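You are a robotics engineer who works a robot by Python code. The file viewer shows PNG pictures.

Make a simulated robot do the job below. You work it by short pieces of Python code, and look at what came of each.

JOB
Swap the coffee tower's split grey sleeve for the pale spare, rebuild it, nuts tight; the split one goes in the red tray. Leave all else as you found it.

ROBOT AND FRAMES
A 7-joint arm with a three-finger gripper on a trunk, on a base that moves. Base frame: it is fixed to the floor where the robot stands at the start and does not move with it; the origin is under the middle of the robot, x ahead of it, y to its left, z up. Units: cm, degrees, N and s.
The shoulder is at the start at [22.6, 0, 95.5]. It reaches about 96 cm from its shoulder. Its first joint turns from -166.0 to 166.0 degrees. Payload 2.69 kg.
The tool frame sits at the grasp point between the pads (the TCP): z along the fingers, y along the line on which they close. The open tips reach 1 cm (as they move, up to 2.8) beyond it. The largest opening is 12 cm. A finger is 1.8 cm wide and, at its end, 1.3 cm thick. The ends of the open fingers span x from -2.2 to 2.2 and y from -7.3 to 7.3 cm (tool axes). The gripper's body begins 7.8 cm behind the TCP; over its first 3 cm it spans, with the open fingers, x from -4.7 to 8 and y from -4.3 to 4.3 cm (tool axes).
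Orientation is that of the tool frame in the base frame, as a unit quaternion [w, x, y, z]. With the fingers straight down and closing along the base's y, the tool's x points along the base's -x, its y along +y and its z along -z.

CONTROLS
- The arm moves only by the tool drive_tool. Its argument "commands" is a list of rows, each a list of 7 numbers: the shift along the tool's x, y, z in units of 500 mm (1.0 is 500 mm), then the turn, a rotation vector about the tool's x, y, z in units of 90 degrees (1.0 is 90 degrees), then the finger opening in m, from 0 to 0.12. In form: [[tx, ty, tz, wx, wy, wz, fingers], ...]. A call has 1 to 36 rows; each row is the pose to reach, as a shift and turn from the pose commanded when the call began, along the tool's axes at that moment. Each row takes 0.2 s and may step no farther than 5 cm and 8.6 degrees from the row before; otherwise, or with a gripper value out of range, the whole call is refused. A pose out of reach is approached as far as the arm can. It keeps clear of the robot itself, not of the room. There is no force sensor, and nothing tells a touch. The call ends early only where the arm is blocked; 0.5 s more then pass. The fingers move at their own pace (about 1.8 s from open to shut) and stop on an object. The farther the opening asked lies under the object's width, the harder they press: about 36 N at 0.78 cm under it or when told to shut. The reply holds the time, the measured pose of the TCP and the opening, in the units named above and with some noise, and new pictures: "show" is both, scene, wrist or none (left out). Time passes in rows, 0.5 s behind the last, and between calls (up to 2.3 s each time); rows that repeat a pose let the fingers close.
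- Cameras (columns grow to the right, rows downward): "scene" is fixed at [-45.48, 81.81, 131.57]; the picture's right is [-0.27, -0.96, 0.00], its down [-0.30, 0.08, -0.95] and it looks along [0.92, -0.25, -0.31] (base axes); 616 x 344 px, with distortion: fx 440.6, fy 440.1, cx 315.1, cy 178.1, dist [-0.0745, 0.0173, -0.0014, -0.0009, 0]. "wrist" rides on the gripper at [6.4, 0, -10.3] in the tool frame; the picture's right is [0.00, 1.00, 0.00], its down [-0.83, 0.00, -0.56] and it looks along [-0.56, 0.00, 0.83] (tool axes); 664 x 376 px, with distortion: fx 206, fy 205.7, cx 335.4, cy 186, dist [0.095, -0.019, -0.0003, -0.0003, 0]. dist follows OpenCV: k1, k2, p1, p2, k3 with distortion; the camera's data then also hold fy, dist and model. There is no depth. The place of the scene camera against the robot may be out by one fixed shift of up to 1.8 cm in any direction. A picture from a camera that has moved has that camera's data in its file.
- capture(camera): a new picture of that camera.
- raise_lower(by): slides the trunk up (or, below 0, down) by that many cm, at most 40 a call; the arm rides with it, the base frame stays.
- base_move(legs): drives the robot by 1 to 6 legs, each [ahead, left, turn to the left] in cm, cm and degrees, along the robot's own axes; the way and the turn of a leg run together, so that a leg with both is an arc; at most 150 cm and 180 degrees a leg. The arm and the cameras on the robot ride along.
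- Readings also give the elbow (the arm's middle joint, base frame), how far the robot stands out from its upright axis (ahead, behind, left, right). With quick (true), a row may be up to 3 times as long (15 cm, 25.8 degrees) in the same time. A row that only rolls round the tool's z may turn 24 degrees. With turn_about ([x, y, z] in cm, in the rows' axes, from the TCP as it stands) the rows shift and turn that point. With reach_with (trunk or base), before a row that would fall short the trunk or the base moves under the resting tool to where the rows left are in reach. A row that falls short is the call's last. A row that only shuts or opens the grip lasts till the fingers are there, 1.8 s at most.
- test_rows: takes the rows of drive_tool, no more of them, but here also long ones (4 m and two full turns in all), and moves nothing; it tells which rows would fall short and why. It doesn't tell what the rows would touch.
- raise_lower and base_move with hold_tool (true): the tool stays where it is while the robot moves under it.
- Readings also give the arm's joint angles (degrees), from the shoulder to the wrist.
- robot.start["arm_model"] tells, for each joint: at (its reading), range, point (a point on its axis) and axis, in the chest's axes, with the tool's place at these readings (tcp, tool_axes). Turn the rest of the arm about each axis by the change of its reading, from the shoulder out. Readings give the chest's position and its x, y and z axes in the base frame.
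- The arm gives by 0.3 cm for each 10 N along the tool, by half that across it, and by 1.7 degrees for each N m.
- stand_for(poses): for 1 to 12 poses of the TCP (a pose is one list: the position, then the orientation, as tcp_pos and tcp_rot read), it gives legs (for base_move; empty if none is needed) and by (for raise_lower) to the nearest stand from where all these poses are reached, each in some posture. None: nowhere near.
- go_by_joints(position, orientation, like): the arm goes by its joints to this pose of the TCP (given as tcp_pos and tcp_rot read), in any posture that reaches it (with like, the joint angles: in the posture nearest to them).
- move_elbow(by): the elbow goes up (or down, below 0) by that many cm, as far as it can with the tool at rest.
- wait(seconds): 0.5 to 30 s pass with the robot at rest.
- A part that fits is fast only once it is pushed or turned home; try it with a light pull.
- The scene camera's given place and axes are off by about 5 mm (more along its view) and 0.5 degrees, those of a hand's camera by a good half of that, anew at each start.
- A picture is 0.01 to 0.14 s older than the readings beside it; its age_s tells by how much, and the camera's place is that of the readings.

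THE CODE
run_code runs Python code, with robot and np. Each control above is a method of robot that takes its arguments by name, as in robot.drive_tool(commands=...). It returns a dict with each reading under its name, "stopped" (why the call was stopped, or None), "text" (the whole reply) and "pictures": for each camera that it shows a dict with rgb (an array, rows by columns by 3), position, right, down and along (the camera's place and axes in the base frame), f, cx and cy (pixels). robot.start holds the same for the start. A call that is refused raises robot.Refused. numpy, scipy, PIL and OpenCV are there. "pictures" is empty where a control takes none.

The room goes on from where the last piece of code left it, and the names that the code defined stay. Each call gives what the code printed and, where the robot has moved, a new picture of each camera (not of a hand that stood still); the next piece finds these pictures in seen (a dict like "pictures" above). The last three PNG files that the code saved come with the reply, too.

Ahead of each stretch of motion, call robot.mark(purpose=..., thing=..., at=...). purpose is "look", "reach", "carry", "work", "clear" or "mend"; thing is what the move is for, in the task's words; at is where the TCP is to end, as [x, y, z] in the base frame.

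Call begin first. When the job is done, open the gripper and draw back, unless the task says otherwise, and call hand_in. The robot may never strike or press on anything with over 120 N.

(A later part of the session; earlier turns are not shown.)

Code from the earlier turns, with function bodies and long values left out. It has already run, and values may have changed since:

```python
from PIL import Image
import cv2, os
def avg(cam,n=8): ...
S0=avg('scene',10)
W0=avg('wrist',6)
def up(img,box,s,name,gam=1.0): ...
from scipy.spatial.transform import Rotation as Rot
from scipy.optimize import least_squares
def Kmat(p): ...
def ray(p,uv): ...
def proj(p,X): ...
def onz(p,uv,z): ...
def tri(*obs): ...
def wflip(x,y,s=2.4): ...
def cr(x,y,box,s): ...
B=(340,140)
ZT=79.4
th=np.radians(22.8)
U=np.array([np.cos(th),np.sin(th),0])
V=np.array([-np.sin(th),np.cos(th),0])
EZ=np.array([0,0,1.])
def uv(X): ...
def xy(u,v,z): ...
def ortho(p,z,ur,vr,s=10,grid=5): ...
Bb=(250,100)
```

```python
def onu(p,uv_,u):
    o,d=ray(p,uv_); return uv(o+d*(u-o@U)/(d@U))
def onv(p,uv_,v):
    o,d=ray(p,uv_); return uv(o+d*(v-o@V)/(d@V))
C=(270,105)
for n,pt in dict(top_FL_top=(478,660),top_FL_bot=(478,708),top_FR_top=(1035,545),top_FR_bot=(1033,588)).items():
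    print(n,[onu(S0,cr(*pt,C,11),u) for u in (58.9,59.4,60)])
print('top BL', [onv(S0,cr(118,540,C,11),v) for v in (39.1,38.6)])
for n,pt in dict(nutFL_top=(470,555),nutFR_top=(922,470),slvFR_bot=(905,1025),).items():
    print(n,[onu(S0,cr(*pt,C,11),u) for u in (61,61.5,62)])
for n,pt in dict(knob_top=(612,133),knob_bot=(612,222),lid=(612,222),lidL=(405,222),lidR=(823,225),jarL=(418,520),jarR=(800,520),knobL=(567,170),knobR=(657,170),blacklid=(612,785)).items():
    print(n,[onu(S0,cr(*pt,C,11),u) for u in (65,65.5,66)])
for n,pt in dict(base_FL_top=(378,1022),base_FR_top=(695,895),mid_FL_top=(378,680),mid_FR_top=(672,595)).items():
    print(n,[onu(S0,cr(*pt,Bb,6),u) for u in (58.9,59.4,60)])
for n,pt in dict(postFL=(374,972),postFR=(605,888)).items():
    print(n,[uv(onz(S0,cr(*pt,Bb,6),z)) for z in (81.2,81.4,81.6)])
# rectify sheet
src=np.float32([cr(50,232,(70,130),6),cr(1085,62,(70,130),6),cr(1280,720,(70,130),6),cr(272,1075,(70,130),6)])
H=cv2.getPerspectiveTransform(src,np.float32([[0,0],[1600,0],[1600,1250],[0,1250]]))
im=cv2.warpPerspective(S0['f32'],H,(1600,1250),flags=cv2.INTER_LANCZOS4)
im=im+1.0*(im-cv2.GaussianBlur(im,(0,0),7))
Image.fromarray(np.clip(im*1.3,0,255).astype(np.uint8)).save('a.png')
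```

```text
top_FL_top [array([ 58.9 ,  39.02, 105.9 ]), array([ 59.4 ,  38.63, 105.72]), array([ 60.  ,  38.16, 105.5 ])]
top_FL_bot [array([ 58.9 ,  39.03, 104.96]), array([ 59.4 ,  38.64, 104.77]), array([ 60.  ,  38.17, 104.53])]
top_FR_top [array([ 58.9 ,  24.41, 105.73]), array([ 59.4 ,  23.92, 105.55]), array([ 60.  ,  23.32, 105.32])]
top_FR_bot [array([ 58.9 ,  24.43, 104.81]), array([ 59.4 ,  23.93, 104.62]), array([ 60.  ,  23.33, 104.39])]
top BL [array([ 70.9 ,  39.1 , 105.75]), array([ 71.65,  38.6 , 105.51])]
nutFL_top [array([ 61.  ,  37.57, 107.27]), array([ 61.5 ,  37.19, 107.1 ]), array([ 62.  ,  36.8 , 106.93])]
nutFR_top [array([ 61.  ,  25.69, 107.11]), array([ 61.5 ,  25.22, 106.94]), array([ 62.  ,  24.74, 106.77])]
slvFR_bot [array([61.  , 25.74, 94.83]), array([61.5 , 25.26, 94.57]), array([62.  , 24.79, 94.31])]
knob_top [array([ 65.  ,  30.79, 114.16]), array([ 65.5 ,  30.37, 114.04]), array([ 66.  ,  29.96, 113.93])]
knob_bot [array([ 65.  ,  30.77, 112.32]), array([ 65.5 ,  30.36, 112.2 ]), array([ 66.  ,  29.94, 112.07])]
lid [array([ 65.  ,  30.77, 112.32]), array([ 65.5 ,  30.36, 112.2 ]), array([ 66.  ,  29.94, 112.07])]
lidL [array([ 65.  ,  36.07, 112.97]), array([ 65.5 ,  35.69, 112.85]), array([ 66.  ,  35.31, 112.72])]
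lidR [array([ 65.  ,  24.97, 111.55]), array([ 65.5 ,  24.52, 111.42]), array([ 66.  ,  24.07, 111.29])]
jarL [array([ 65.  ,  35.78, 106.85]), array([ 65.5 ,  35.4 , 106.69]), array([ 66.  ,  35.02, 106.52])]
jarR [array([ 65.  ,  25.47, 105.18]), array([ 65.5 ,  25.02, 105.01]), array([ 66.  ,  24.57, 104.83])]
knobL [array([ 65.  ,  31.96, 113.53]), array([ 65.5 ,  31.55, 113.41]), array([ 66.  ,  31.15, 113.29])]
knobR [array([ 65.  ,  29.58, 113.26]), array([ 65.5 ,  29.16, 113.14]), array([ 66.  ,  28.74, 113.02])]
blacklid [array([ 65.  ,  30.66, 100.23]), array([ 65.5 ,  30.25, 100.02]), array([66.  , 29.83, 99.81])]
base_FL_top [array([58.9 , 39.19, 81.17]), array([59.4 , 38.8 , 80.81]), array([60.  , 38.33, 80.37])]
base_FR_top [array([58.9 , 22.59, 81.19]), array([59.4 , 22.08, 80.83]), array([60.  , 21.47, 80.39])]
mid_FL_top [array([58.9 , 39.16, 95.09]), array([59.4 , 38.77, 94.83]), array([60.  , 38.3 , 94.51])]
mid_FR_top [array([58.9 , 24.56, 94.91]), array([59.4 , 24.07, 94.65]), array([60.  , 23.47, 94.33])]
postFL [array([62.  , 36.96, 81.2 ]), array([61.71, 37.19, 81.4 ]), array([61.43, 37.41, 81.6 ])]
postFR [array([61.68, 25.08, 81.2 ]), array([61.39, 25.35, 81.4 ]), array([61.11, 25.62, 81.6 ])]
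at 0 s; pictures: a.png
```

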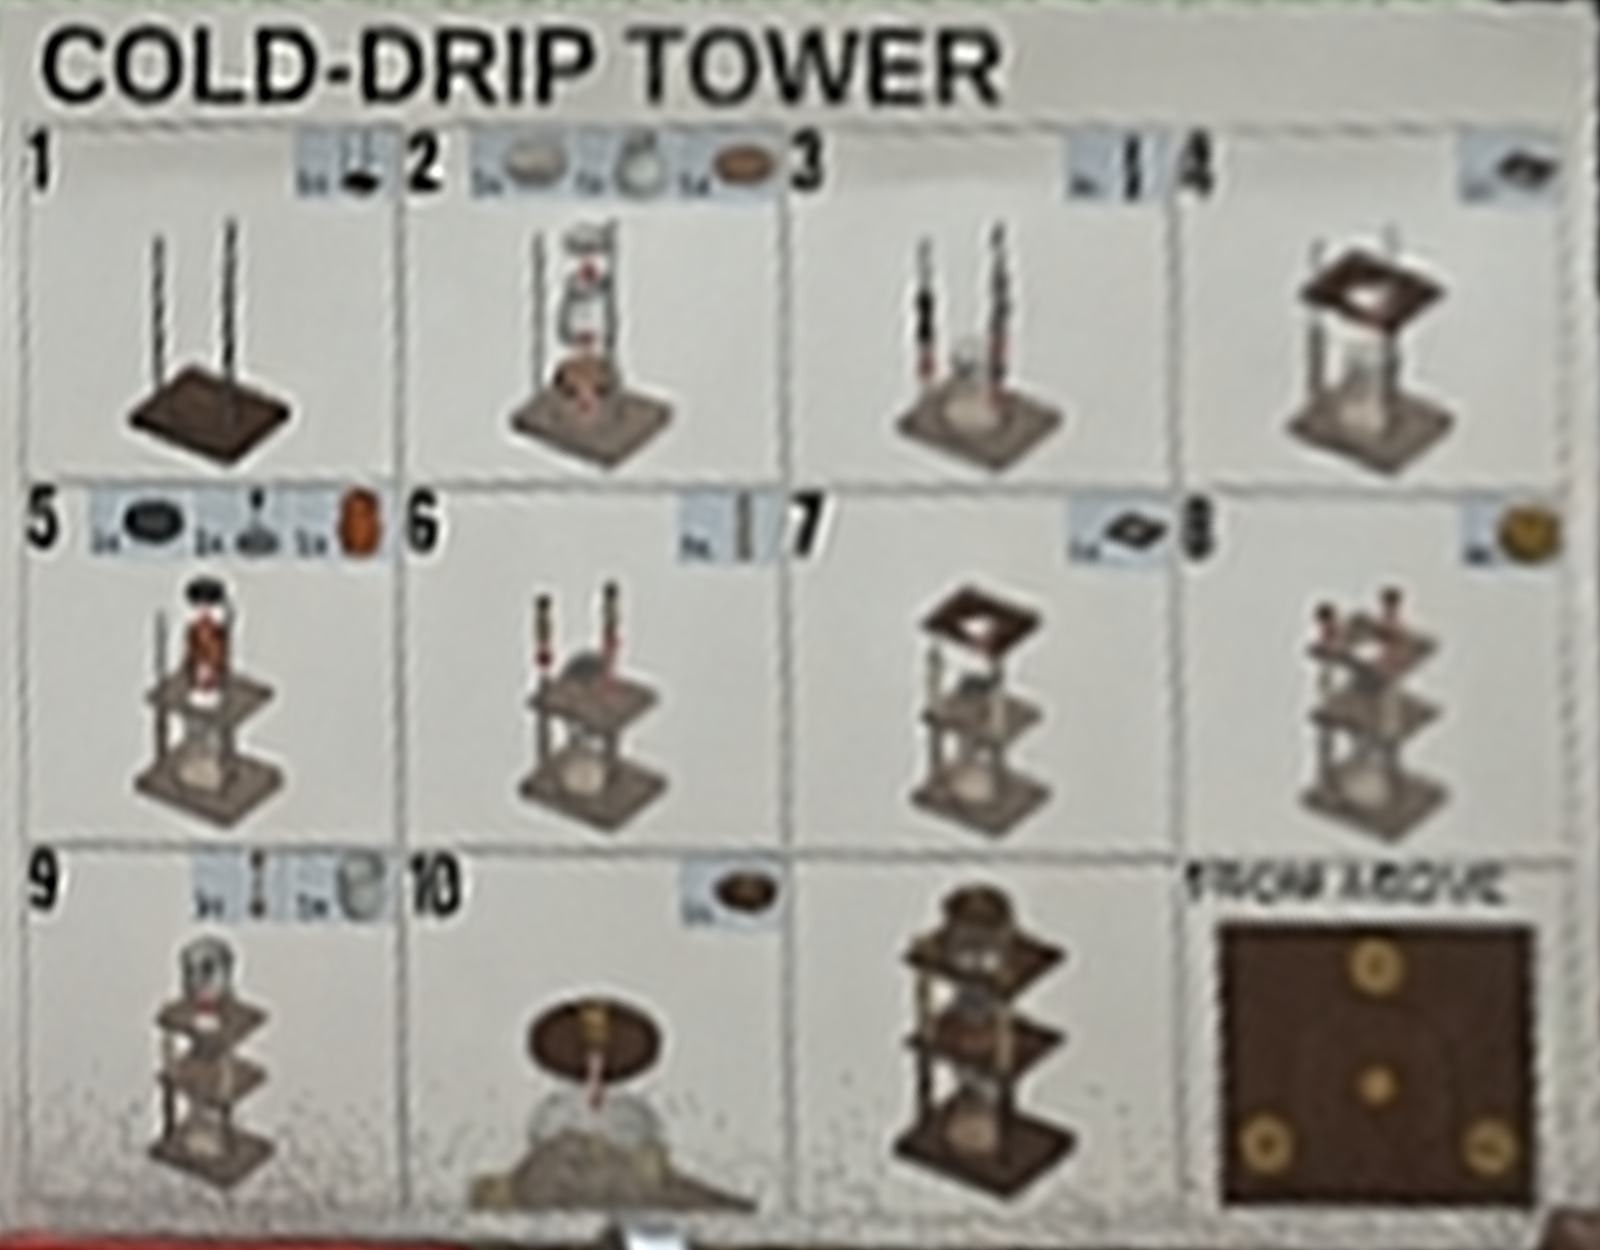

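```python
AM=robot.start['arm_model']
Q0=np.array(AM['at']); PT=np.array(AM['point']); AX=np.array(AM['axis']); AX/=np.linalg.norm(AX,axis=1)[:,None]
RNG=np.array(AM['range']); T0=np.array(AM['tcp']); R0=np.array(AM['tool_axes']).T
def rod(a,t):
    K=np.array([[0,-a[2],a[1]],[a[2],0,-a[0]],[-a[1],a[0],0]]); return np.eye(3)+np.sin(t)*K+(1-np.cos(t))*K@K
def fk(q):
    R=np.eye(3);t=np.zeros(3);pts=[];axs=[]
    for i in range(7):
        pts.append(R@PT[i]+t); axs.append(R@AX[i])
        Ri=rod(AX[i],np.radians(q[i]-Q0[i])); t=R@(PT[i]-Ri@PT[i])+t; R=R@Ri
    return R@T0+t,R@R0,np.array(pts),np.array(axs)
print(fk(np.zeros(7)))
def tR(yaw=0,pitch=90,roll=0):
    # yaw: heading of the fingers against the bench normal; pitch 90 = down; camera toward robot/below when roll=0
    a=th+np.radians(yaw); f=np.array([np.cos(a),np.sin(a),0]); l=np.array([-np.sin(a),np.cos(a),0])
    p=np.radians(pitch); z=f*np.cos(p)-EZ*np.sin(p); y=l; x=np.cross(y,z)
    return np.stack([x,y,z],1)@rod(EZ,np.radians(roll))
def quat(R): q=Rot.from_matrix(R).as_quat(); return [float(q[3]),float(q[0]),float(q[1]),float(q[2])]
def qR(q): return Rot.from_quat([q[1],q[2],q[3],q[0]]).as_matrix()
def chest(st): # st=(u,v,heading rel. bench,zchest)
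    h=th+np.radians(st[2]); Rc=rod(EZ,h); return xy(st[0],st[1],st[3])+Rc@np.array([12.5,0,0]),Rc
def ik(P,R,st,q0,w=1e-3,lim=2):
    c,Rc=chest(st); Pl=Rc.T@(P-c); Rl=Rc.T@R
    def f(q):
        p,r,_,_=fk(q); return np.r_[p-Pl,20*Rot.from_matrix(r@Rl.T).as_rotvec(),w*(q-q0)]
    s=least_squares(f,np.clip(q0,RNG[:,0]+lim+.1,RNG[:,1]-lim-.1),bounds=(RNG[:,0]+lim,RNG[:,1]-lim))
    p,r,pts,_=fk(s.x)
    return s.x,np.linalg.norm(s.fun[:6]),np.array([uv(Rc@x+c) for x in pts])
qL=Q0.copy(); qRt=Q0*np.array([-1,1,-1,1,-1,1,-1])
print(fk(qRt)[0],fk(qRt)[1])
for st in [(5,20,0,103.5),(12,25,0,103.5),(18,25,0,103.5)]:
  print(st)
  for n,P,R in [('nutFL',(61.5,37,108.5),tR()),('nutB',(72,31,108.5),tR()),('knob up',(65,31,118),tR()),('knob up',(65,31,121),tR()),('coaster',(75,14,86),tR()),('H',(77,1,83),tR()),('Hleft',(66,56,83),tR()),('tray',(68,73,86),tR())]:
    for q0 in (qL,qRt):
        q,e,pts=ik(xy(*P),R,st,q0); print('  ',n,np.round(q),round(e,2),'elbow',pts[3])
```

```text
(array([ 10.  ,  -0.01, -95.54]), array([[-1.,  0.,  0.],
       [ 0.,  1., -0.],
       [-0., -0., -1.]]), array([[ 10.  ,   0.  ,  10.  ],
       [ 10.  ,   0.  ,   0.  ],
       [ 10.  ,   0.  , -10.8 ],
       [ 13.53,  -0.  , -36.  ],
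       [ 10.  ,  -0.  , -47.51],
       [ 10.  ,  -0.  , -72.  ],
       [ 10.  ,  -0.  , -79.  ]]), array([[ 0.,  0., -1.],
       [-0., -1.,  0.],
       [ 0., -0., -1.],
       [-0., -1.,  0.],
       [ 0., -0., -1.],
       [-0., -1.,  0.],
       [ 0., -0., -1.]]))
[41.56  0.58  4.51] [[-1. -0.  0.]
 [-0.  1.  0.]
 [-0.  0. -1.]]
(5, 20, 0, 103.5)
   nutFL [-85. 108.  57. 109.  60. 113. 145.] 0.0 elbow [ 33.28  53.31 116.35]
   nutFL [ 37. 115. -61. 109. -56. 106. -96.] 0.0 elbow [ 54.99   3.45 120.19]
   nutB [-65. 109.  64.  95.  67. 113. 141.] 0.0 elbow [ 44.62  48.99 116.7 ]
   nutB [  37.  110.  -64.   95.  -66.  112. -114.] 0.0 elbow [ 55.88   2.23 117.17]
   knob up [-77. 122.  57.  95.  52. 113. 144.] 0.65 elbow [ 37.18  48.03 124.2 ]
   knob up [  44.  122.  -57.   95.  -52.  113. -111.] 0.65 elbow [ 50.79   1.64 124.21]
   knob up [-77. 122.  54.  93.  51. 113. 144.] 2.14 elbow [ 36.75  48.08 124.34]
   knob up [  45.  122.  -54.   93.  -51.  113. -111.] 2.14 elbow [ 50.45   1.37 124.34]
   coaster [-46.  90.  81. 108.  87.  98. 119.] 0.0 elbow [ 54.89  43.61 104.33]
   coaster [  61.   90.  -81.  108.  -88.   99. -133.] 0.0 elbow [ 48.23  -9.64 103.82]
   H [-27.  89.  85.  97.  90.  95. 111.] 0.0 elbow [ 61.12  33.34 103.31]
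   H [  69.   88.  -84.   97.  -91.   96. -153.] 0.0 elbow [ 43.6  -12.38 102.82]
   Hleft [-92.  91.  86.  99.  90.  93. 170.] 1.16 elbow [ 29.83  56.08 104.31]
   Hleft [  6.  90. -85.  97. -90.  95. -88.] 0.0 elbow [ 63.67  20.03 103.56]
   tray [-89. 103.  98.  82.  90.  79. 170.] 8.4 elbow [ 31.43  55.16 111.01]
   tray [-25.  93. -85.  56. -90.  96. -99.] 0.0 elbow [ 58.64  38.25 105.91]
(12, 25, 0, 103.5)
   nutFL [-89. 106.  48. 122.  51. 113. 133.] 0.0 elbow [ 37.57  58.83 115.93]
   nutFL [ 49. 115. -52. 122. -47. 104. -93.] 0.0 elbow [ 57.18   2.85 120.92]
   nutB [-68. 108.  57. 109.  60. 113. 127.] 0.0 elbow [ 50.    55.05 116.35]
   nutB [  50.  108.  -57.  109.  -60.  112. -109.] 0.0 elbow [ 58.35   1.22 116.7 ]
   knob up [-81. 122.  48. 106.  43. 113. 132.] 0.27 elbow [ 41.78  53.47 124.59]
   knob up [  58.  122.  -48.  106.  -43.  113. -109.] 0.27 elbow [ 52.02   1.41 124.6 ]
   knob up [-82. 122.  45. 104.  43. 113. 132.] 1.78 elbow [ 41.28  53.51 124.7 ]
   knob up [  59.  122.  -45.  104.  -43.  113. -110.] 1.77 elbow [ 51.57   1.18 124.7 ]
   coaster [-44.  91.  81. 119.  85.  98. 104.] 0.0 elbow [ 62.7   47.63 104.4 ]
   coaster [  74.   88.  -79.  119.  -87.  101. -135.] 0.0 elbow [ 47.65  -8.69 102.76]
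   H [-23.  89.  85. 106.  89.  95.  97.] 0.0 elbow [ 68.92  36.1  103.23]
   H [  82.   87.  -84.  106.  -91.   97. -156.] 0.0 elbow [ 42.86 -10.17 102.25]
   Hleft [-102.   86.   83.  116.   91.   98.  166.] 0.0 elbow [ 30.54  60.89 101.36]
   Hleft [ 13.  89. -85. 116. -88.  95. -77.] 0.0 elbow [ 70.35  20.22 103.44]
   tray [-99. 100.  91.  96.  90.  87. 170.] 6.33 elbow [ 32.26  60.61 109.44]
   tray [-14.  93. -85.  82. -88.  96. -83.] 0.0 elbow [ 68.54  37.03 105.73]
(18, 25, 0, 103.5)
   nutFL [-98. 105.  42. 129.  44. 113. 133.] 0.0 elbow [ 37.9   58.97 115.64]
   nutFL [ 53. 118. -45. 129. -40. 101. -88.] 0.0 elbow [ 60.75   2.04 122.77]
   nutB [-74. 107.  51. 118.  54. 113. 122.] 0.0 elbow [ 52.31  56.8  116.06]
   nutB [  55.  109.  -52.  118.  -53.  111. -103.] 0.0 elbow [ 62.    -0.54 117.42]
   knob up [-90. 122.  40. 113.  36. 113. 130.] 0.0 elbow [ 42.73  54.11 124.85]
   knob up [  63.  122.  -40.  113.  -36.  113. -103.] 0.0 elbow [ 55.92   0.22 124.85]
   knob up [-91. 122.  38. 110.  36. 113. 131.] 1.52 elbow [ 42.13  54.08 124.95]
   knob up [  63.  122.  -38.  110.  -36.  113. -103.] 1.52 elbow [ 55.38  -0.03 124.95]
   coaster [-47.  91.  80. 130.  83.  97.  96.] 0.0 elbow [ 67.52  49.03 104.5 ]
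   coaster [  82.   86.  -78.  130.  -85.  102. -131.] 0.0 elbow [ 49.15 -10.08 101.75]
   H [-25.  89.  85. 117.  89.  95.  88.] 0.0 elbow [ 74.64  36.94 103.16]
   H [  91.   86.  -83.  117.  -90.   98. -155.] 0.0 elbow [ 43.25 -11.01 101.55]
   Hleft [-112.   85.   82.  124.   90.  100.  168.] 0.0 elbow [ 30.51  59.64 100.57]
   Hleft [ 11.  90. -85. 124. -87.  94. -67.] 0.0 elbow [ 76.5   21.51 103.65]
   tray [-107.  100.   91.  103.   90.   87.  170.] 6.65 elbow [ 33.26  59.84 109.95]
   tray [-15.  93. -84.  91. -87.  96. -74.] 0.0 elbow [ 74.33  37.58 105.85]
at 0 s; pictures: none, as the robot has not moved
```

```python
keys=[('prejar',(59,20.6,117),tR(60,30,180)),('jar',(65,31,109),tR(60,30,180)),('jarup',(65,31,114),tR(60,30,180)),('jarside',(73,14,114),tR(70,30,180)),('coaster',(75,14,84.5),tR(80,30,180)),
('nutFR',(61.5,25.3,108.5),tR(0,90,180)),('nutFL',(61.5,37,108.5),tR(0,90,180)),('nutB',(72,31,108.5),tR(0,90,180)),('nutBup',(72,31,113),tR(0,90,180)),('nutpark',(62,15,82.3),tR(0,90,180)),('H',(73,1,83),tR(0,90,90)),
('slv',(61.5,25.3,102),tR(50,10,180)),('slvup',(61.5,25.3,117),tR(50,10,180)),('tray',(68,73,84),tR(50,95,180)),('spare',(87.3,12.5,89),tR(20,45,180))]
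for st in [(0,25,0,103.5),(3,30,0,103.5),(-3,22,0,103.5)]:
  print(st); q=np.array([50,100,-60,110,-50,90,60.])
  for n,P,R in keys:
    q,e,pts=ik(xy(*P),R,st,q); print('  %-8s'%n,np.round(q),round(e,2),'elbow',pts[3],'wrist',pts[5])
r=robot.test_rows(commands=[[0,0,-0.1,0,0,0,0.12],[-0.2,0,-0.2,0,0,0,0.12]]); print(r)
```

```text
(0, 25, 0, 103.5)
  prejar   [ 70.  74. -28. 119. -62.  92.  -4.] 0.0 elbow [36.32 -7.69 96.53] wrist [ 48.8    2.95 128.77]
  jar      [ 61.  67. -41. 127. -80.  82.   0.] 0.0 elbow [40.98 -3.95 92.16] wrist [ 54.8   13.35 120.77]
  jarup    [ 59.  75. -37. 122. -76.  82.   3.] 0.0 elbow [42.6  -4.28 96.63] wrist [ 54.8   13.35 125.77]
  jarside  [ 58.  76. -32.  86. -67. 101. -33.] 0.0 elbow [43.07 -4.2  97.83] wrist [ 66.03  -5.15 125.77]
  coaster  [ 61.  50. -46.  83. -80. 101. -65.] 0.0 elbow [38.74  0.57 82.34] wrist [71.46 -6.07 96.27]
  nutFR    [ 60. 113. -61. 107. -58. 108.  58.] 0.0 elbow [ 41.18  -1.72 119.16] wrist [ 61.5   25.3  132.04]
  nutFL    [ 45. 119. -66. 104. -55. 103.  70.] 0.0 elbow [ 46.69   5.54 122.05] wrist [ 61.5   37.   132.04]
  nutB     [ 42. 116. -73.  86. -64. 107.  52.] 0.0 elbow [ 48.46   6.19 120.24] wrist [ 72.    31.   132.04]
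  nutBup   [ 40. 120. -72.  80. -62. 111.  50.] 0.0 elbow [ 48.24   7.8  122.19] wrist [ 72.    31.   136.54]
  nutpark  [ 76.  97. -90. 123. -84.  86.  47.] 0.0 elbow [ 34.78  -8.74 107.85] wrist [ 62.    15.   105.84]
  H        [ 70.  94. -90.  90. -86.  90. -71.] 0.0 elbow [ 37.87  -7.63 106.16] wrist [ 73.     1.   106.54]
  slv      [101.  60. -73. 142. -76.  46. -18.] 0.0 elbow [19.74 -6.86 86.6 ] wrist [ 46.6    7.54 106.09]
  slvup    [ 91.  80. -50. 134. -62.  45.  -4.] 0.0 elbow [ 24.36 -10.88  99.3 ] wrist [ 46.6    7.54 121.09]
  tray     [-22.  94. -91.  50. -85.  97.  22.] 0.0 elbow [ 54.55  41.58 105.91] wrist [ 69.31  74.57 107.45]
  spare    [  67.   74.  -73.   98. -109.   64.    7.] 0.0 elbow [39.5  -5.71 94.79] wrist [ 71.66   6.81 105.65]
(3, 30, 0, 103.5)
  prejar   [ 73.  71. -22. 117. -58.  99.  -6.] 0.0 elbow [37.21 -3.16 95.05] wrist [ 48.8    2.95 128.77]
  jar      [ 65.  63. -35. 128. -75.  89.  -3.] 0.0 elbow [41.38  0.58 89.7 ] wrist [ 54.8   13.35 120.77]
  jarup    [ 63.  71. -31. 123. -71.  89.  -0.] 0.0 elbow [43.04 -0.3  94.4 ] wrist [ 54.8   13.35 125.77]
  jarside  [ 61.  75. -28.  84. -66. 107. -35.] 0.0 elbow [44.25 -0.3  97.3 ] wrist [ 66.03  -5.15 125.77]
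  coaster  [ 64.  49. -42.  82. -80. 108. -68.] 0.0 elbow [40.11  4.9  81.94] wrist [71.46 -6.07 96.27]
  nutFR    [ 70. 110. -57. 112. -57. 110.  54.] 0.0 elbow [ 39.79   0.06 117.9 ] wrist [ 61.5   25.3  132.04]
  nutFL    [ 55. 118. -61. 111. -53. 103.  67.] 0.0 elbow [ 45.65   6.15 121.77] wrist [ 61.5   37.   132.04]
  nutB     [ 52. 115. -70.  93. -62. 107.  50.] 0.0 elbow [ 47.9    6.87 119.97] wrist [ 72.    31.   132.04]
  nutBup   [ 50. 119. -68.  87. -60. 111.  48.] 0.0 elbow [ 47.83   8.37 121.98] wrist [ 72.    31.   136.54]
  nutpark  [ 85.  96. -89. 125. -85.  88.  40.] 0.0 elbow [ 32.14  -5.37 107.1 ] wrist [ 62.    15.   105.84]
  H        [ 77.  94. -89.  90. -86.  91. -76.] 0.0 elbow [ 37.2   -4.15 105.78] wrist [ 73.     1.   106.54]
  slv      [111.  62. -73. 141. -60.  49. -31.] 0.0 elbow [16.86 -1.25 87.47] wrist [ 46.6    7.54 106.09]
  slvup    [102.  80. -51. 132. -47.  48. -18.] 0.0 elbow [20.77 -5.63 99.46] wrist [ 46.6    7.54 121.09]
  tray     [-10.  99. -96.  71. -77.  91.  30.] 0.0 elbow [ 59.97  39.65 108.72] wrist [ 69.31  74.57 107.45]
  spare    [ 76.  83. -81. 100. -98.  55.   4.] 0.0 elbow [37.62 -3.86 99.63] wrist [ 71.66   6.81 105.65]
(-3, 22, 0, 103.5)
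  prejar   [ 67.  77. -32. 118. -65.  87.  -3.] 0.0 elbow [ 35.02 -10.21  98.02] wrist [ 48.8    2.95 128.77]
  jar      [ 58.  71. -46. 124. -83.  77.   1.] 0.0 elbow [40.   -6.34 94.28] wrist [ 54.8   13.35 120.77]
  jarup    [ 56.  78. -42. 119. -79.  78.   3.] 0.0 elbow [41.47 -6.29 98.47] wrist [ 54.8   13.35 125.77]
  jarside  [ 55.  78. -35.  84. -68.  96. -34.] 0.0 elbow [41.74 -6.17 98.99] wrist [ 66.03  -5.15 125.77]
  coaster  [ 58.  53. -49.  81. -79.  96. -65.] 0.0 elbow [37.8  -2.07 83.65] wrist [71.46 -6.07 96.27]
  nutFR    [ 53. 114. -65. 102. -60. 108.  59.] 0.0 elbow [ 41.35  -1.99 119.47] wrist [ 61.5   25.3  132.04]
  nutFL    [ 37. 118. -70.  97. -59. 104.  69.] 0.0 elbow [ 46.37   5.86 121.55] wrist [ 61.5   37.   132.04]
  nutB     [ 34. 116. -76.  78. -66. 107.  51.] 0.0 elbow [ 47.95   6.85 119.92] wrist [ 72.    31.   132.04]
  nutBup   [ 32. 119. -75.  71. -65. 112.  48.] 0.0 elbow [ 47.64   8.64 121.87] wrist [ 72.    31.   136.54]
  nutpark  [ 68.  97. -90. 118. -84.  86.  49.] 0.0 elbow [ 35.89  -9.96 107.76] wrist [ 62.    15.   105.84]
  H        [ 64.  94. -90.  86. -86.  90. -69.] 0.0 elbow [ 38.2   -8.85 106.14] wrist [ 73.     1.   106.54]
  slv      [ 90.  56. -70. 141. -87.  49. -10.] 0.0 elbow [22.57 -8.52 84.33] wrist [ 46.6    7.54 106.09]
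  slvup    [ 81.  77. -49. 133. -75.  49.   4.] 0.0 elbow [ 27.93 -12.68  97.61] wrist [ 46.6    7.54 121.09]
  tray     [ -41.   92.  -80.   12. -100.   99.    2.] 0.13 elbow [ 44.43  48.13 105.45] wrist [ 69.18  74.43 107.46]
  spare    [ 19.  94. -56.   4. -94.  87. -43.] 11.95 elbow [ 54.21  12.83 107.91] wrist [ 87.97  -0.02 109.84]
{'stopped': None, 'text': 'every row is in reach', 'every row is in reach': '', 'pictures': {}}
at 0 s; pictures: scene, wrist
```

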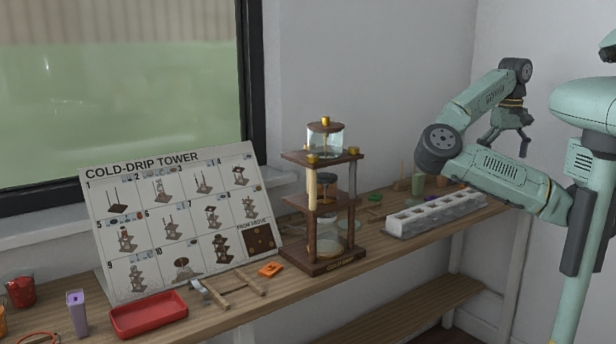

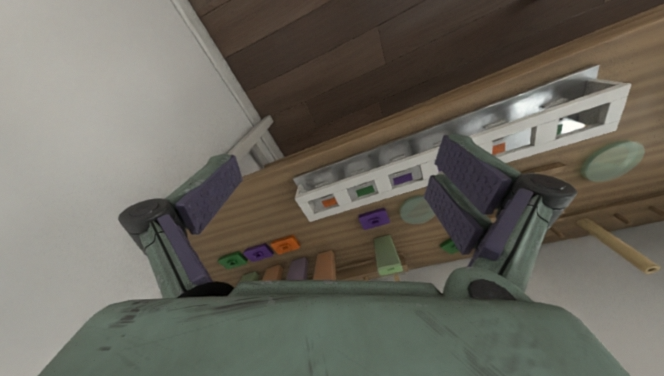

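```python
ST=(1,26,0,103.5)
Ppre=xy(58,19,117); Rpre=tR(60,30,180)
qpre,e,pts=ik(Ppre,Rpre,ST,np.array([66,85,-42,119,-62,82,2.]));print(qpre,e,pts[3])
# the same pose as seen from the present base
Rb=rod(EZ,th); Pnow=Rb.T@(Ppre-xy(1,26,0)); Rnow=Rb.T@Rpre
print(Pnow)
for s in np.linspace(0,1,9):
    p,r_,pt,_=fk(Q0+(qpre-Q0)*s); c=np.array([12.6,0,103.5]); print(round(s,2),uv(p+c),uv(pt[3]+c),uv(pt[5]+c))
def brief(r):
    print('t',r.get('time'),'stop',r.get('stopped'),'| uvz',uv(r['tcp_pos']),'grip',r['grip_width'],'q',r['joint angles'],'elbow',uv(r['elbow']),'trunk',r['trunk travel left (down, up)'])
robot.mark(purpose='reach',thing='water jar with its lid on top of the coffee tower',at=[float(x) for x in Ppre])
r=robot.raise_lower(by=8); brief(r)
r=robot.go_by_joints(position=[float(x) for x in Pnow],orientation=quat(Rnow),like=[float(x) for x in qpre]); brief(r); print(r['text'])
```

```text
[ 78.07  75.52 -30.48 118.54 -55.69  89.56  -8.55] 5.706623825779938e-05 [32.61 -8.48 97.45]
[ 57.  -7. 117.]
0.0 [ 49.69 -21.53 108.  ] [ 49.25  10.55 114.82] [ 49.68 -21.52 131.54]
0.12 [ 38.57 -28.06 112.31] [ 54.1    1.76 113.05] [ 43.8  -25.04 135.06]
0.25 [ 28.01 -27.3  116.99] [ 56.18  -8.16 111.17] [ 39.09 -25.84 137.7 ]
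0.38 [ 21.92 -21.2  121.28] [ 55.25 -18.34 109.17] [ 36.5  -25.37 139.29]
0.5 [ 22.31 -13.59 124.44] [ 51.35 -27.85 107.04] [ 35.99 -25.18 139.69]
0.62 [ 28.59  -8.66 125.83] [ 44.78 -35.83 104.8 ] [ 36.76 -26.51 138.82]
0.75 [ 37.87  -9.4  125.07] [ 36.13 -41.52 102.44] [ 37.47 -29.88 136.67]
0.88 [ 46.19 -16.57 122.07] [ 26.18 -44.36  99.99] [ 36.78 -35.01 133.28]
1.0 [ 49.93 -28.58 117.  ] [ 15.87 -44.07  97.45] [ 33.69 -40.9  128.77]
t 1.6 stop None | uvz [ 49.7  -21.59 107.82] grip 12.01 q [-61.5, 104.7, 50.1, 119.9, 54.6, 114.3, 108.5] elbow [ 49.17  10.5  114.88] trunk [-61.2, 0.1]
Traceback (most recent call last):
  File "code8", line 14, in <module>
    r=robot.go_by_joints(position=[float(x) for x in Pnow],orientation=quat(Rnow),like=[float(x) for x in qpre]); brief(r); print(r['text'])
Refused: it found no way there; nothing moved
at 2 s; pictures: scene, wrist
```

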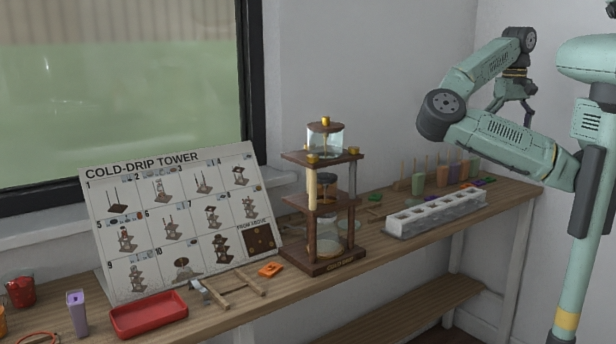

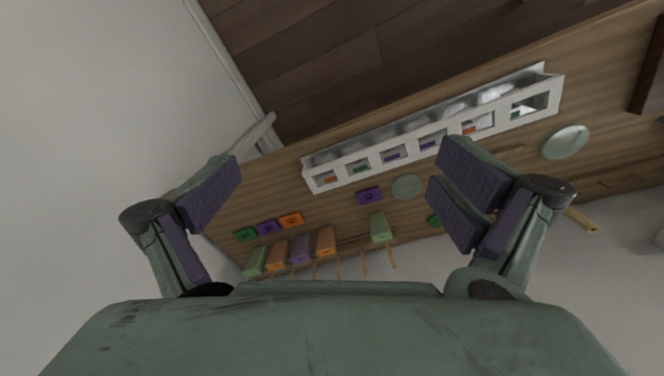

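```python
W1=seen['wrist']; S1=seen['scene']
def dev(qa,qb):
    pa=fk(qa)[0];pb=fk(qb)[0];m=0;lo=1e9;minx=1e9
    for s in np.linspace(0,1,21):
        p=fk(qa+(qb-qa)*s)[0]; d=pb-pa; t=np.clip((p-pa)@d/(d@d),0,1)
        m=max(m,np.linalg.norm(p-pa-t*d)); lo=min(lo,p[2]); minx=min(minx,p[0])
    return round(m,1),round(min(pa[2],pb[2])-lo,1),round(minx,1)
print(dev(Q0,qpre))
for (P,R) in [((58,19,117),(60,30)),((58,19,117),(45,30)),((58,19,117),(30,30)),((58,19,116),(45,20))]:
  for q3 in (-30,-15,0,15,30,45):
    Rr=tR(R[0],R[1],180); c,Rc=chest(ST); Pl=Rc.T@(xy(*P)-c); Rl=Rc.T@Rr
    def f(q):
        p,r_,_,_=fk(q); return np.r_[p-Pl,20*Rot.from_matrix(r_@Rl.T).as_rotvec(),q[2]-q3]
    s=least_squares(f,qpre,bounds=(RNG[:,0],RNG[:,1])); print(P,R,np.round(s.x),round(np.linalg.norm(s.fun),2),dev(Q0,s.x))
```

```text
(np.float64(32.0), np.float64(0.0), np.float64(13.2))
(58, 19, 117) (60, 30) [ 78.  75. -30. 119. -56.  90.  -8.] 0.0 (np.float64(31.9), np.float64(0.0), np.float64(13.4))
(58, 19, 117) (60, 30) [ 61.  69. -15. 119. -65. 105.   0.] 0.0 (np.float64(27.6), np.float64(0.0), np.float64(17.1))
(58, 19, 117) (60, 30) [ 47.  65.  -0. 120. -71. 115.   5.] 1.19 (np.float64(24.4), np.float64(0.0), np.float64(19.6))
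(58, 19, 117) (60, 30) [ 36.  58.  13. 125. -76. 115.   5.] 5.67 (np.float64(23.0), np.float64(0.0), np.float64(20.3))
(58, 19, 117) (60, 30) [ 24.  52.  28. 130. -80. 115.   2.] 9.63 (np.float64(22.2), np.float64(0.1), np.float64(20.9))
(58, 19, 117) (60, 30) [ 11.  47.  42. 136. -84. 115.  -3.] 13.05 (np.float64(21.5), np.float64(0.7), np.float64(21.1))
(58, 19, 117) (45, 30) [ 83.  77. -30. 126. -64.  85.   5.] 0.0 (np.float64(33.4), np.float64(0.0), np.float64(11.4))
(58, 19, 117) (45, 30) [ 65.  70. -15. 126. -73. 102.  12.] 0.0 (np.float64(28.6), np.float64(0.0), np.float64(15.6))
(58, 19, 117) (45, 30) [ 49.  66.  -0. 128. -80. 115.  15.] 1.14 (np.float64(25.2), np.float64(0.0), np.float64(18.4))
(58, 19, 117) (45, 30) [ 38.  58.  13. 132. -83. 115.  11.] 5.74 (np.float64(23.9), np.float64(0.0), np.float64(19.2))
(58, 19, 117) (45, 30) [ 25.  51.  28. 137. -88. 115.   5.] 9.55 (np.float64(23.0), np.float64(0.2), np.float64(19.8))
(58, 19, 117) (45, 30) [ 11.  45.  43. 142. -94. 115.  -3.] 12.65 (np.float64(22.4), np.float64(0.9), np.float64(20.0))
(58, 19, 117) (30, 30) [ 87.  81. -30. 134. -73.  82.  21.] 0.0 (np.float64(34.5), np.float64(0.0), np.float64(9.7))
(58, 19, 117) (30, 30) [ 66.  72. -15. 134. -82. 104.  26.] 0.0 (np.float64(28.9), np.float64(0.0), np.float64(14.7))
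(58, 19, 117) (30, 30) [ 50.  66.  -1. 135. -88. 115.  24.] 2.19 (np.float64(25.7), np.float64(0.0), np.float64(17.4))
(58, 19, 117) (30, 30) [ 39.  56.  13. 139. -92. 115.  17.] 6.63 (np.float64(24.5), np.float64(0.0), np.float64(18.3))
(58, 19, 117) (30, 30) [ 25.  48.  28. 144. -98. 115.   7.] 10.05 (np.float64(23.6), np.float64(0.3), np.float64(18.9))
(58, 19, 117) (30, 30) [   9.   44.   43.  147. -104.  115.   -4.] 12.67 (np.float64(23.0), np.float64(1.0), np.float64(19.4))
(58, 19, 116) (45, 20) [ 84.  67. -30. 132. -67.  79.   3.] 0.0 (np.float64(33.1), np.float64(0.0), np.float64(11.4))
(58, 19, 116) (45, 20) [ 67.  61. -15. 132. -75.  94.   8.] 0.0 (np.float64(29.1), np.float64(0.0), np.float64(14.9))
(58, 19, 116) (45, 20) [ 50.  59.  -0. 132. -81. 109.  11.] 0.0 (np.float64(25.8), np.float64(0.0), np.float64(17.7))
(58, 19, 116) (45, 20) [ 37.  56.  14. 134. -85. 115.  10.] 2.36 (np.float64(23.9), np.float64(0.0), np.float64(19.3))
(58, 19, 116) (45, 20) [ 24.  50.  29. 138. -89. 115.   4.] 6.03 (np.float64(22.9), np.float64(0.3), np.float64(19.8))
(58, 19, 116) (45, 20) [ 10.  46.  43. 142. -93. 115.  -3.] 9.09 (np.float64(22.3), np.float64(0.9), np.float64(20.1))
at 2 s; pictures: none, as the robot has not moved
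```

```python
rng=np.random.default_rng(0); res=[]
c,Rc=chest(ST)
from scipy.optimize import minimize
def cost(q):
    p,R_,pts,_=fk(q); P=uv(Rc@p+c); d,lo,mx=0,0,0
    pa=T0;m=0
    for s in (0.25,0.4,0.5,0.6,0.75):
        pp=fk(Q0+(q-Q0)*s)[0]; dd=p-pa; t=np.clip((pp-pa)@dd/(dd@dd),0,1); m=max(m,np.linalg.norm(pp-pa-t*dd))
    ang=np.degrees(Rot.from_matrix((Rc@R_).T@Rpre).magnitude())
    return np.linalg.norm(P-uv(Ppre))+0.25*ang+0.05*np.abs(q-qpre).sum()+3*max(0,m-17)**2+max(0,q[2]+15)**2+max(0,q[5]-108)**2+max(0,q[3]-138)**2+max(0,min(P[0]-52,121-P[2]))**2+max(0,108-P[2])**2
for k in range(4):
    q=np.array([20,58,-15,115,-20,100,10.])+rng.normal(0,10,7)
    s=minimize(cost,q,method='Nelder-Mead',options=dict(maxfev=2500,adaptive=True)); q=s.x
    p,R_,pts,_=fk(q); Rw=Rc@R_
    print(round(s.fun,1),np.round(q),dev(Q0,q),uv(Rc@p+c),'z',uv(Rw[:,2]),'x',uv(Rw[:,0]),'elbow',uv(Rc@pts[3]+c)); res.append((s.fun,q))
```

```text
18.7 [ 78.  71. -15. 120. -39. 106.  -2.] (np.float64(17.3), np.float64(0.0), np.float64(15.4)) [ 45.55  15.89 116.92] z [ 0.27  0.79 -0.54] x [0.24 0.49 0.84] elbow [31.63 -8.13 94.72]
18.7 [ 78.  71. -15. 120. -39. 106.  -2.] (np.float64(17.3), np.float64(0.0), np.float64(15.4)) [ 45.55  15.89 116.92] z [ 0.27  0.79 -0.54] x [0.24 0.49 0.84] elbow [31.63 -8.13 94.72]
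18.7 [ 78.  71. -15. 120. -39. 106.  -2.] (np.float64(17.3), np.float64(0.0), np.float64(15.4)) [ 45.55  15.89 116.92] z [ 0.27  0.79 -0.54] x [0.24 0.49 0.84] elbow [31.63 -8.13 94.72]
18.7 [ 78.  71. -15. 120. -39. 106.  -2.] (np.float64(17.3), np.float64(0.0), np.float64(15.4)) [ 45.55  15.89 116.92] z [ 0.27  0.79 -0.54] x [0.24 0.49 0.84] elbow [31.63 -8.13 94.71]
at 2 s; pictures: none, as the robot has not moved
```

```python
qm=res[0][1]; p,R_,pts,_=fk(qm)
Pn=p+np.array([12.6,0,103.4])
r=robot.go_by_joints(position=[float(x) for x in Pn],orientation=quat(R_),like=[float(x) for x in qm]); brief(r); print(r['text'])
if abs(r['joint angles'][0]-qm[0])<20:
    r=robot.base_move(legs=[[-4.2,25.9,22.8]]); brief(r); print(r['text'])
```

```text
Traceback (most recent call last):
  File "code11", line 4, in <module>
    r=robot.go_by_joints(position=[float(x) for x in Pn],orientation=quat(R_),like=[float(x) for x in qm]); brief(r); print(r['text'])
Refused: it found no way there; nothing moved
at 2 s; pictures: scene, wrist
```

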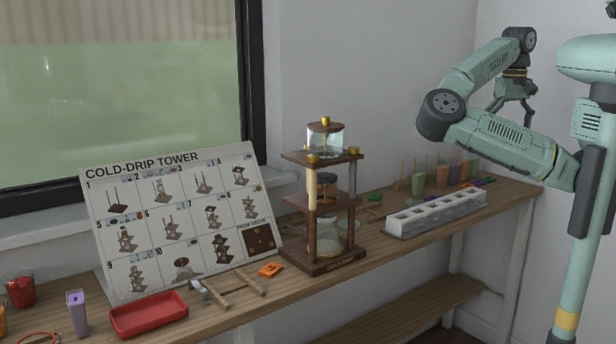

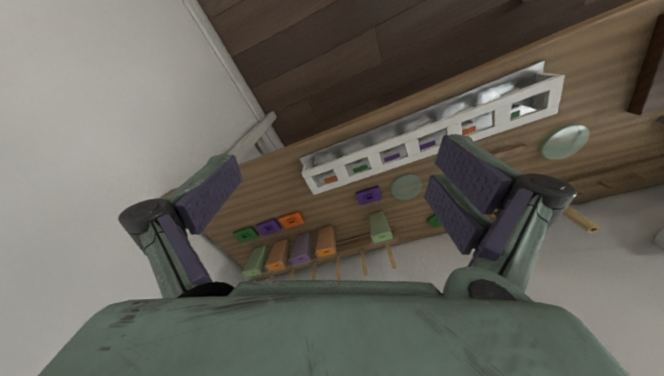

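```python
def cost(q,XM):
    p,R_,pts,_=fk(q); P=uv(Rc@p+c)
    pa=T0;m=0;mx=1e9;lo=1e9
    for s in (0.25,0.4,0.5,0.6,0.75,1):
        pp,_,pt,_=fk(Q0+(q-Q0)*s); dd=p-pa; t=np.clip((pp-pa)@dd/(dd@dd),0,1); m=max(m,np.linalg.norm(pp-pa-t*dd)); mx=min(mx,pp[0],pt[5][0]); lo=min(lo,pp[2])
    ang=np.degrees(Rot.from_matrix((Rc@R_).T@Rpre).magnitude())
    return np.linalg.norm(P-uv(Ppre))+0.25*ang+0.05*np.abs(q-qpre).sum()+3*max(0,m-16)**2+3*max(0,XM-mx)**2+max(0,q[2]+15)**2+max(0,q[5]-108)**2+max(0,q[3]-138)**2+max(0,min(P[0]-52,121-P[2],P[1]-10))**2+max(0,100-P[2])**2
res=[]
for XM in (22,26,30):
    q=np.array([40,50,-15,110,-20,100,10.])
    s=minimize(cost,q,args=(XM,),method='Nelder-Mead',options=dict(maxfev=3500,adaptive=True)); q=s.x
    p,R_,pts,_=fk(q); Rw=Rc@R_
    print(round(s.fun,1),np.round(q),dev(Q0,q),uv(Rc@p+c),'z',uv(Rw[:,2]),'x',uv(Rw[:,0]),'elbow',uv(Rc@pts[3]+c)); res.append((s.fun,q))
# head location from the scene picture
for pt in [(551,100),(602,55)]:
    o,d=ray(S0,pt); print(o+d*(0-o[1])/d[1], o+d*(8-o[1])/d[1])
up(S1['rgb'],(400,0,616,344),4,'a.png')
```

```text
25.1 [ 56.  61. -15. 106. -29. 108.  -9.] (np.float64(16.3), np.float64(0.0), np.float64(21.6)) [ 50.63  17.03 117.38] z [-0.26  0.95 -0.19] x [0.12 0.23 0.97] elbow [42.75 -0.88 88.84]
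30.8 [ 45.  55. -15.  99. -20. 108.  -9.] (np.float64(15.2), np.float64(0.0), np.float64(25.4)) [ 52.77  17.59 116.55] z [-0.55  0.83  0.06] x [0.2  0.07 0.98] elbow [46.17  4.38 85.42]
37.8 [ 45.  56. -15.  84. -11. 108.  -9.] (np.float64(16.1), np.float64(0.0), np.float64(29.8)) [ 57.5   10.42 117.9 ] z [-0.57  0.75  0.34] x [ 0.37 -0.13  0.92] elbow [46.52  4.34 85.92]
[ 39.02   0.   117.42] [ 30.76   8.   118.81]
[ 26.91   0.   128.47] [ 19.83   8.   128.77]
at 2 s; pictures: a.png
```

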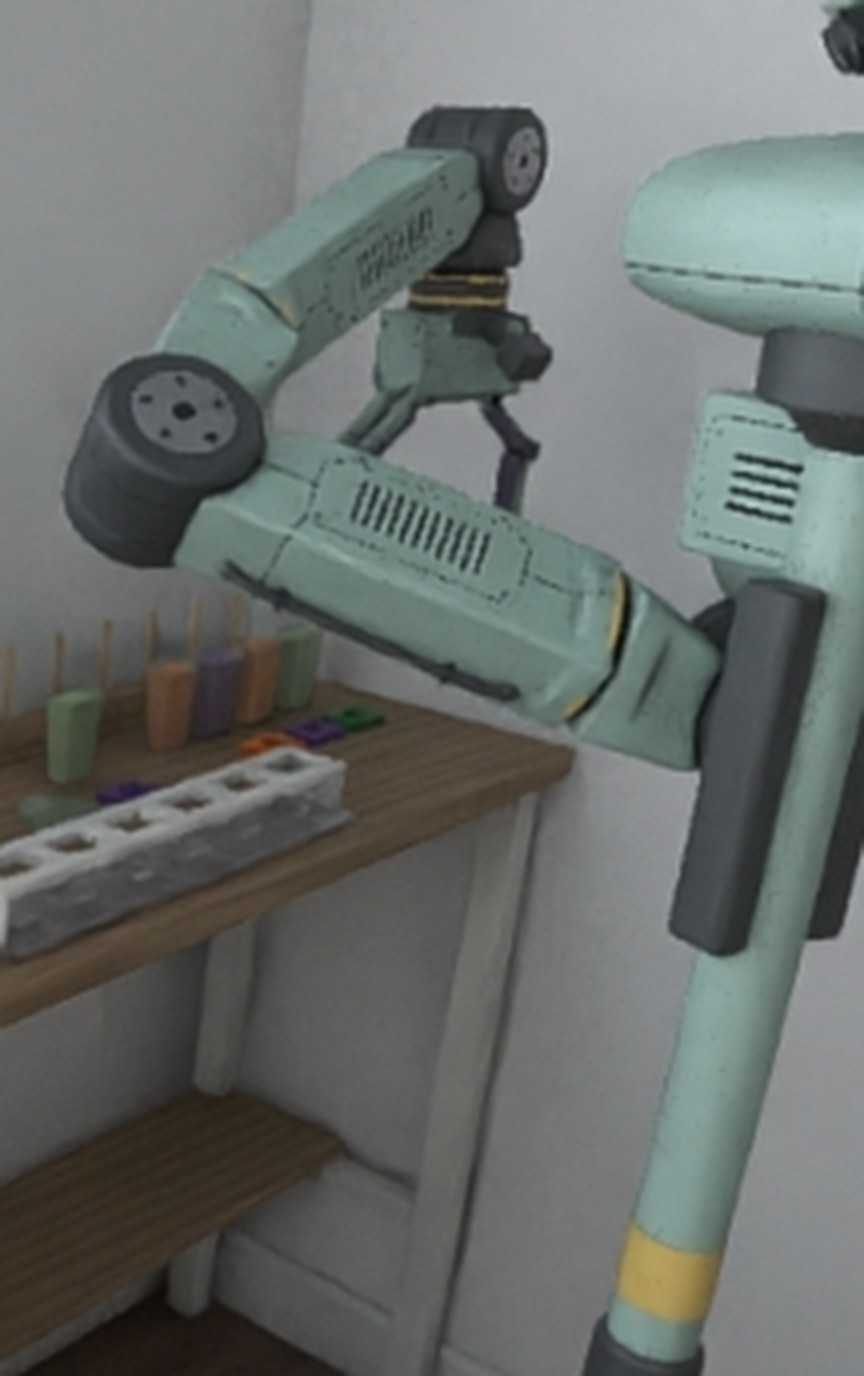

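```python
c0=np.array([12.6,0,103.4])
def pathinfo(q):
    pa=T0;p=fk(q)[0];m=0;mx=1e9;eb=1e9
    for s in (0.2,0.3,0.4,0.5,0.6,0.7,0.85,1):
        pp,_,pt,_=fk(Q0+(q-Q0)*s); dd=p-pa; t=np.clip((pp-pa)@dd/(dd@dd),0,1); m=max(m,np.linalg.norm(pp-pa-t*dd)); mx=min(mx,np.hypot(pp[0],pp[1]*.8),np.hypot(pt[5][0],pt[5][1]*.8))
        e=uv(pt[3]+c0); eb=min(eb,np.hypot(max(0,56.5-e[0]),max(0,e[2]-84)))
    return m,mx,eb
def cost(q,XM):
    p,R_,pts,_=fk(q); P=uv(Rc@p+c); m,mx,eb=pathinfo(q)
    ang=np.degrees(Rot.from_matrix((Rc@R_).T@Rpre).magnitude())
    return np.linalg.norm(P-uv(Ppre))+0.25*ang+0.03*np.abs(q-qpre).sum()+3*max(0,m-17)**2+3*max(0,XM-mx)**2+max(0,q[2]+15)**2+max(0,q[5]-108)**2+max(0,q[3]-138)**2+max(0,min(P[0]-52,121-P[2],P[1]-13))**2+max(0,105-P[2])**2+max(0,12-eb)**2+max(0,P[0]-80)**2
res=[]
for XM,q in [(30,[50,75,-45,85,-90,60,10]),(30,[30,70,-30,70,-90,40,10]),(33,[50,75,-45,85,-90,60,10]),(33,[45,56,-15,84,-11,108,-9])]:
    s=minimize(cost,np.array(q,float),args=(XM,),method='Nelder-Mead',options=dict(maxfev=2500,adaptive=True)); q=s.x
    p,R_,pts,_=fk(q); Rw=Rc@R_
    print(round(s.fun,1),np.round(q),np.round(pathinfo(q),1),uv(Rc@p+c),'z',uv(Rw[:,2]),'x',uv(Rw[:,0]),'elbow',uv(Rc@pts[3]+c)); res.append((s.fun,q))
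```

```text
29.2 [ 45.  56. -15.  88. -18. 108.  -9.] [17.1 29.8 13.1] [ 57.3   13.37 117.63] z [-0.52  0.82  0.23] x [ 0.33 -0.05  0.94] elbow [46.57  4.12 86.26]
28.5 [ 39.  61. -15.  86. -17. 108.  -9.] [17.1 29.8 14.1] [ 58.24  17.47 120.54] z [-0.62  0.76  0.18] x [0.29 0.02 0.96] elbow [50.01  6.03 89.13]
34.0 [ 38.  55. -15.  81. -11. 108.  -9.] [17.  32.7 11.9] [ 60.26  13.3  117.51] z [-0.64  0.67  0.39] x [ 0.42 -0.12  0.9 ] elbow [48.74  7.13 85.74]
34.0 [ 38.  55. -15.  81. -11. 108.  -9.] [17.  32.7 11.9] [ 60.26  13.29 117.51] z [-0.64  0.67  0.39] x [ 0.42 -0.12  0.9 ] elbow [48.73  7.13 85.74]
at 2 s; pictures: none, as the robot has not moved
```

```python
def leginfo(qa,qb,cc=c0,Rc_=np.eye(3)):
    pa=fk(qa)[0];p=fk(qb)[0];m=0;mx=1e9;eb=1e9;L=0;last=pa;lo=1e9;vmin=1e9
    for s in (0.15,0.3,0.45,0.6,0.8,1):
        pp,_,pt,_=fk(qa+(qb-qa)*s); dd=p-pa; t=np.clip((pp-pa)@dd/(dd@dd),0,1); m=max(m,np.linalg.norm(pp-pa-t*dd)); mx=min(mx,np.hypot(pp[0],pp[1]*.8),np.hypot(pt[5][0],pt[5][1]*.8))
        e=uv(Rc_@pt[3]+cc); eb=min(eb,np.hypot(max(0,56.5-e[0]),max(0,e[2]-84))); L+=np.linalg.norm(pp-last); last=pp; lo=min(lo,pp[2]); vmin=min(vmin,e[1],uv(Rc_@pt[5]+cc)[1])
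    return np.array([m,mx,eb,L,min(pa[2],p[2])-lo,vmin])
qpre,e,pts=ik(Ppre,Rpre,ST,np.array([60,80,-42,119,-62,82,2.]));print(qpre)
def cost(q,XM):
    a=leginfo(Q0,q);b=leginfo(q,qpre);J=0
    for x in (a,b): J+=x[3]+3*max(0,x[0]-16)**2+3*max(0,XM-x[1])**2+max(0,13-x[2])**2+max(0,x[4]-3)**2+max(0,-50-x[5])**2
    return J+0.3*(np.linalg.norm(q-Q0)+np.linalg.norm(q-qpre))+max(0,q[5]-110)**2+max(0,q[3]-138)**2
res=[]
for XM,q in [(29,[20,60,0,85,0,100,50]),(32,[20,60,0,85,0,100,50])]:
    s=minimize(cost,np.array(q,float),args=(XM,),method='Nelder-Mead',options=dict(maxfev=2000,adaptive=True)); q=s.x
    p,R_,pts,_=fk(q)
    print(round(s.fun,1),np.round(q),leginfo(Q0,q),leginfo(q,qpre),uv(p+c0),'z',uv(R_[:,2]),'elbow',uv(pts[3]+c0)); res.append((s.fun,q))
```

```text
[ 75.82  74.3  -28.42 118.54 -57.16  91.63  -7.17]
125.2 [ 19.  64.   0.  95.  -0. 110.  43.] [  7.18  31.16  12.38  32.28  -3.48 -42.14] [  6.34  34.28  15.6   20.31   0.   -44.1 ] [ 40.78 -26.49 123.48] z [-0.75  0.66  0.02] elbow [ 46.17 -31.3   90.83]
125.3 [ 19.  64.  -0.  92.  -0. 110.  43.] [  7.39  31.95  12.33  32.49  -3.62 -43.13] [  6.35  35.33  15.55  19.78   0.   -44.93] [ 42.04 -27.55 123.73] z [-0.75  0.66  0.07] elbow [ 46.2  -31.24  90.76]
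at 2 s; pictures: none, as the robot has not moved
```

```python
def goq(q,cc,Rc_):
    p,R_,_,_=fk(q)
    r=robot.go_by_joints(position=[float(x) for x in Rc_@p+cc],orientation=quat(Rc_@R_),like=[float(x) for x in q]); brief(r); return r
r=goq(res[1][1],c0,np.eye(3))
r=goq(qpre,c0,np.eye(3))
if np.abs(np.array(r['joint angles'])-qpre).max()<25:
    r=robot.base_move(legs=[[-4.2,25.9,22.8]]); brief(r); print(r['text'])
```

```text
Traceback (most recent call last):
  File "code15", line 5, in <module>
    r=goq(res[1][1],c0,np.eye(3))
  File "code15", line 4, in goq
    r=robot.go_by_joints(position=[float(x) for x in Rc_@p+cc],orientation=quat(Rc_@R_),like=[float(x) for x in q]); brief(r); return r
Refused: it found no way there; nothing moved
at 2 s; pictures: scene, wrist
```

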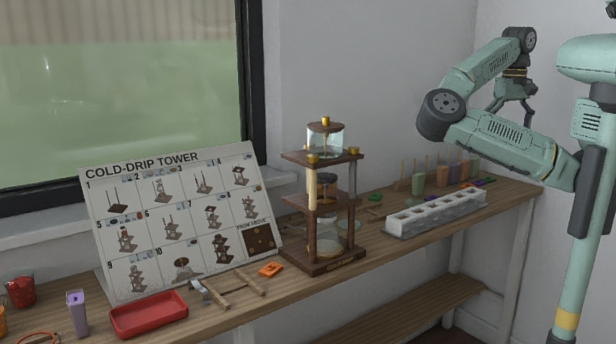

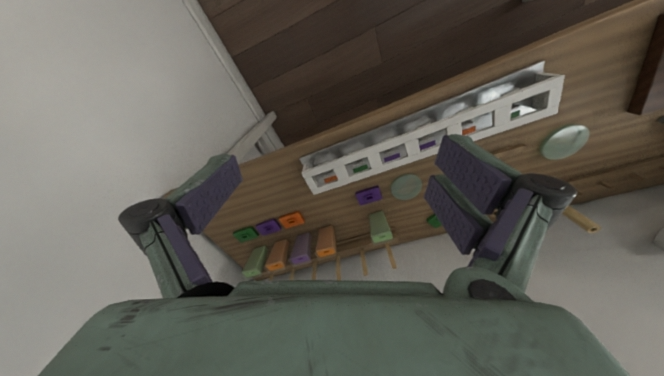

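```python
from scipy.spatial.transform import Slerp
def relrow(Pc,Rc_,P,R,g):
    return [float(x) for x in np.r_[Rc_.T@(P-Pc)/50, Rot.from_matrix(Rc_.T@R).as_rotvec()/(np.pi/2), g/100]]
Pc=np.array(r['tcp_pos']); Rcur=qR(r['tcp_rot'])
def line(Pa,Ra,Pb,Rb_,n):
    sl=Slerp([0,1],Rot.from_matrix([Ra,Rb_])); return [(Pa+(Pb-Pa)*s,sl(s).as_matrix()) for s in np.linspace(0,1,n+1)[1:]]
for name,q in (('mid',res[1][1]),('pre',qpre)):
    p,R_,_,_=fk(q)
    rows=[relrow(Pc,Rcur,P,R,12) for P,R in line(Pc,Rcur,p+c0,R_,20)]
    print(name,robot.test_rows(commands=rows)['text'])
    print(robot.stand_for(poses=[[float(x) for x in p+c0]+quat(R_)]))
```

```text
mid would fall short: row 7, 8, 9, 10, 11, 12, 13, 14, 15, 16, 17, 18, 19, 20 (row 7: joint 2, 6 at its end (1 is at the shoulder); short by 0.9 cm and 5.0 degrees; another posture of the arm reaches the last pose; with reach_with the robot looks for a place from which the rows are in reach)
{'stopped': None, 'text': 'legs: []\nby: 0.0', 'legs': [], 'by': 0.0, 'pictures': {}}
pre would fall short: row 6, 7, 8, 9, 10, 11, 12, 13, 14, 15, 16, 17, 18, 19, 20 (row 6: joint 2, 6 at its end (1 is at the shoulder); short by 0.8 cm and 7.0 degrees; another posture of the arm reaches the last pose; with reach_with the robot looks for a place from which the rows are in reach)
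{'stopped': None, 'text': 'legs: []\nby: 0.0', 'legs': [], 'by': 0.0, 'pictures': {}}
at 2 s; pictures: scene, wrist
```

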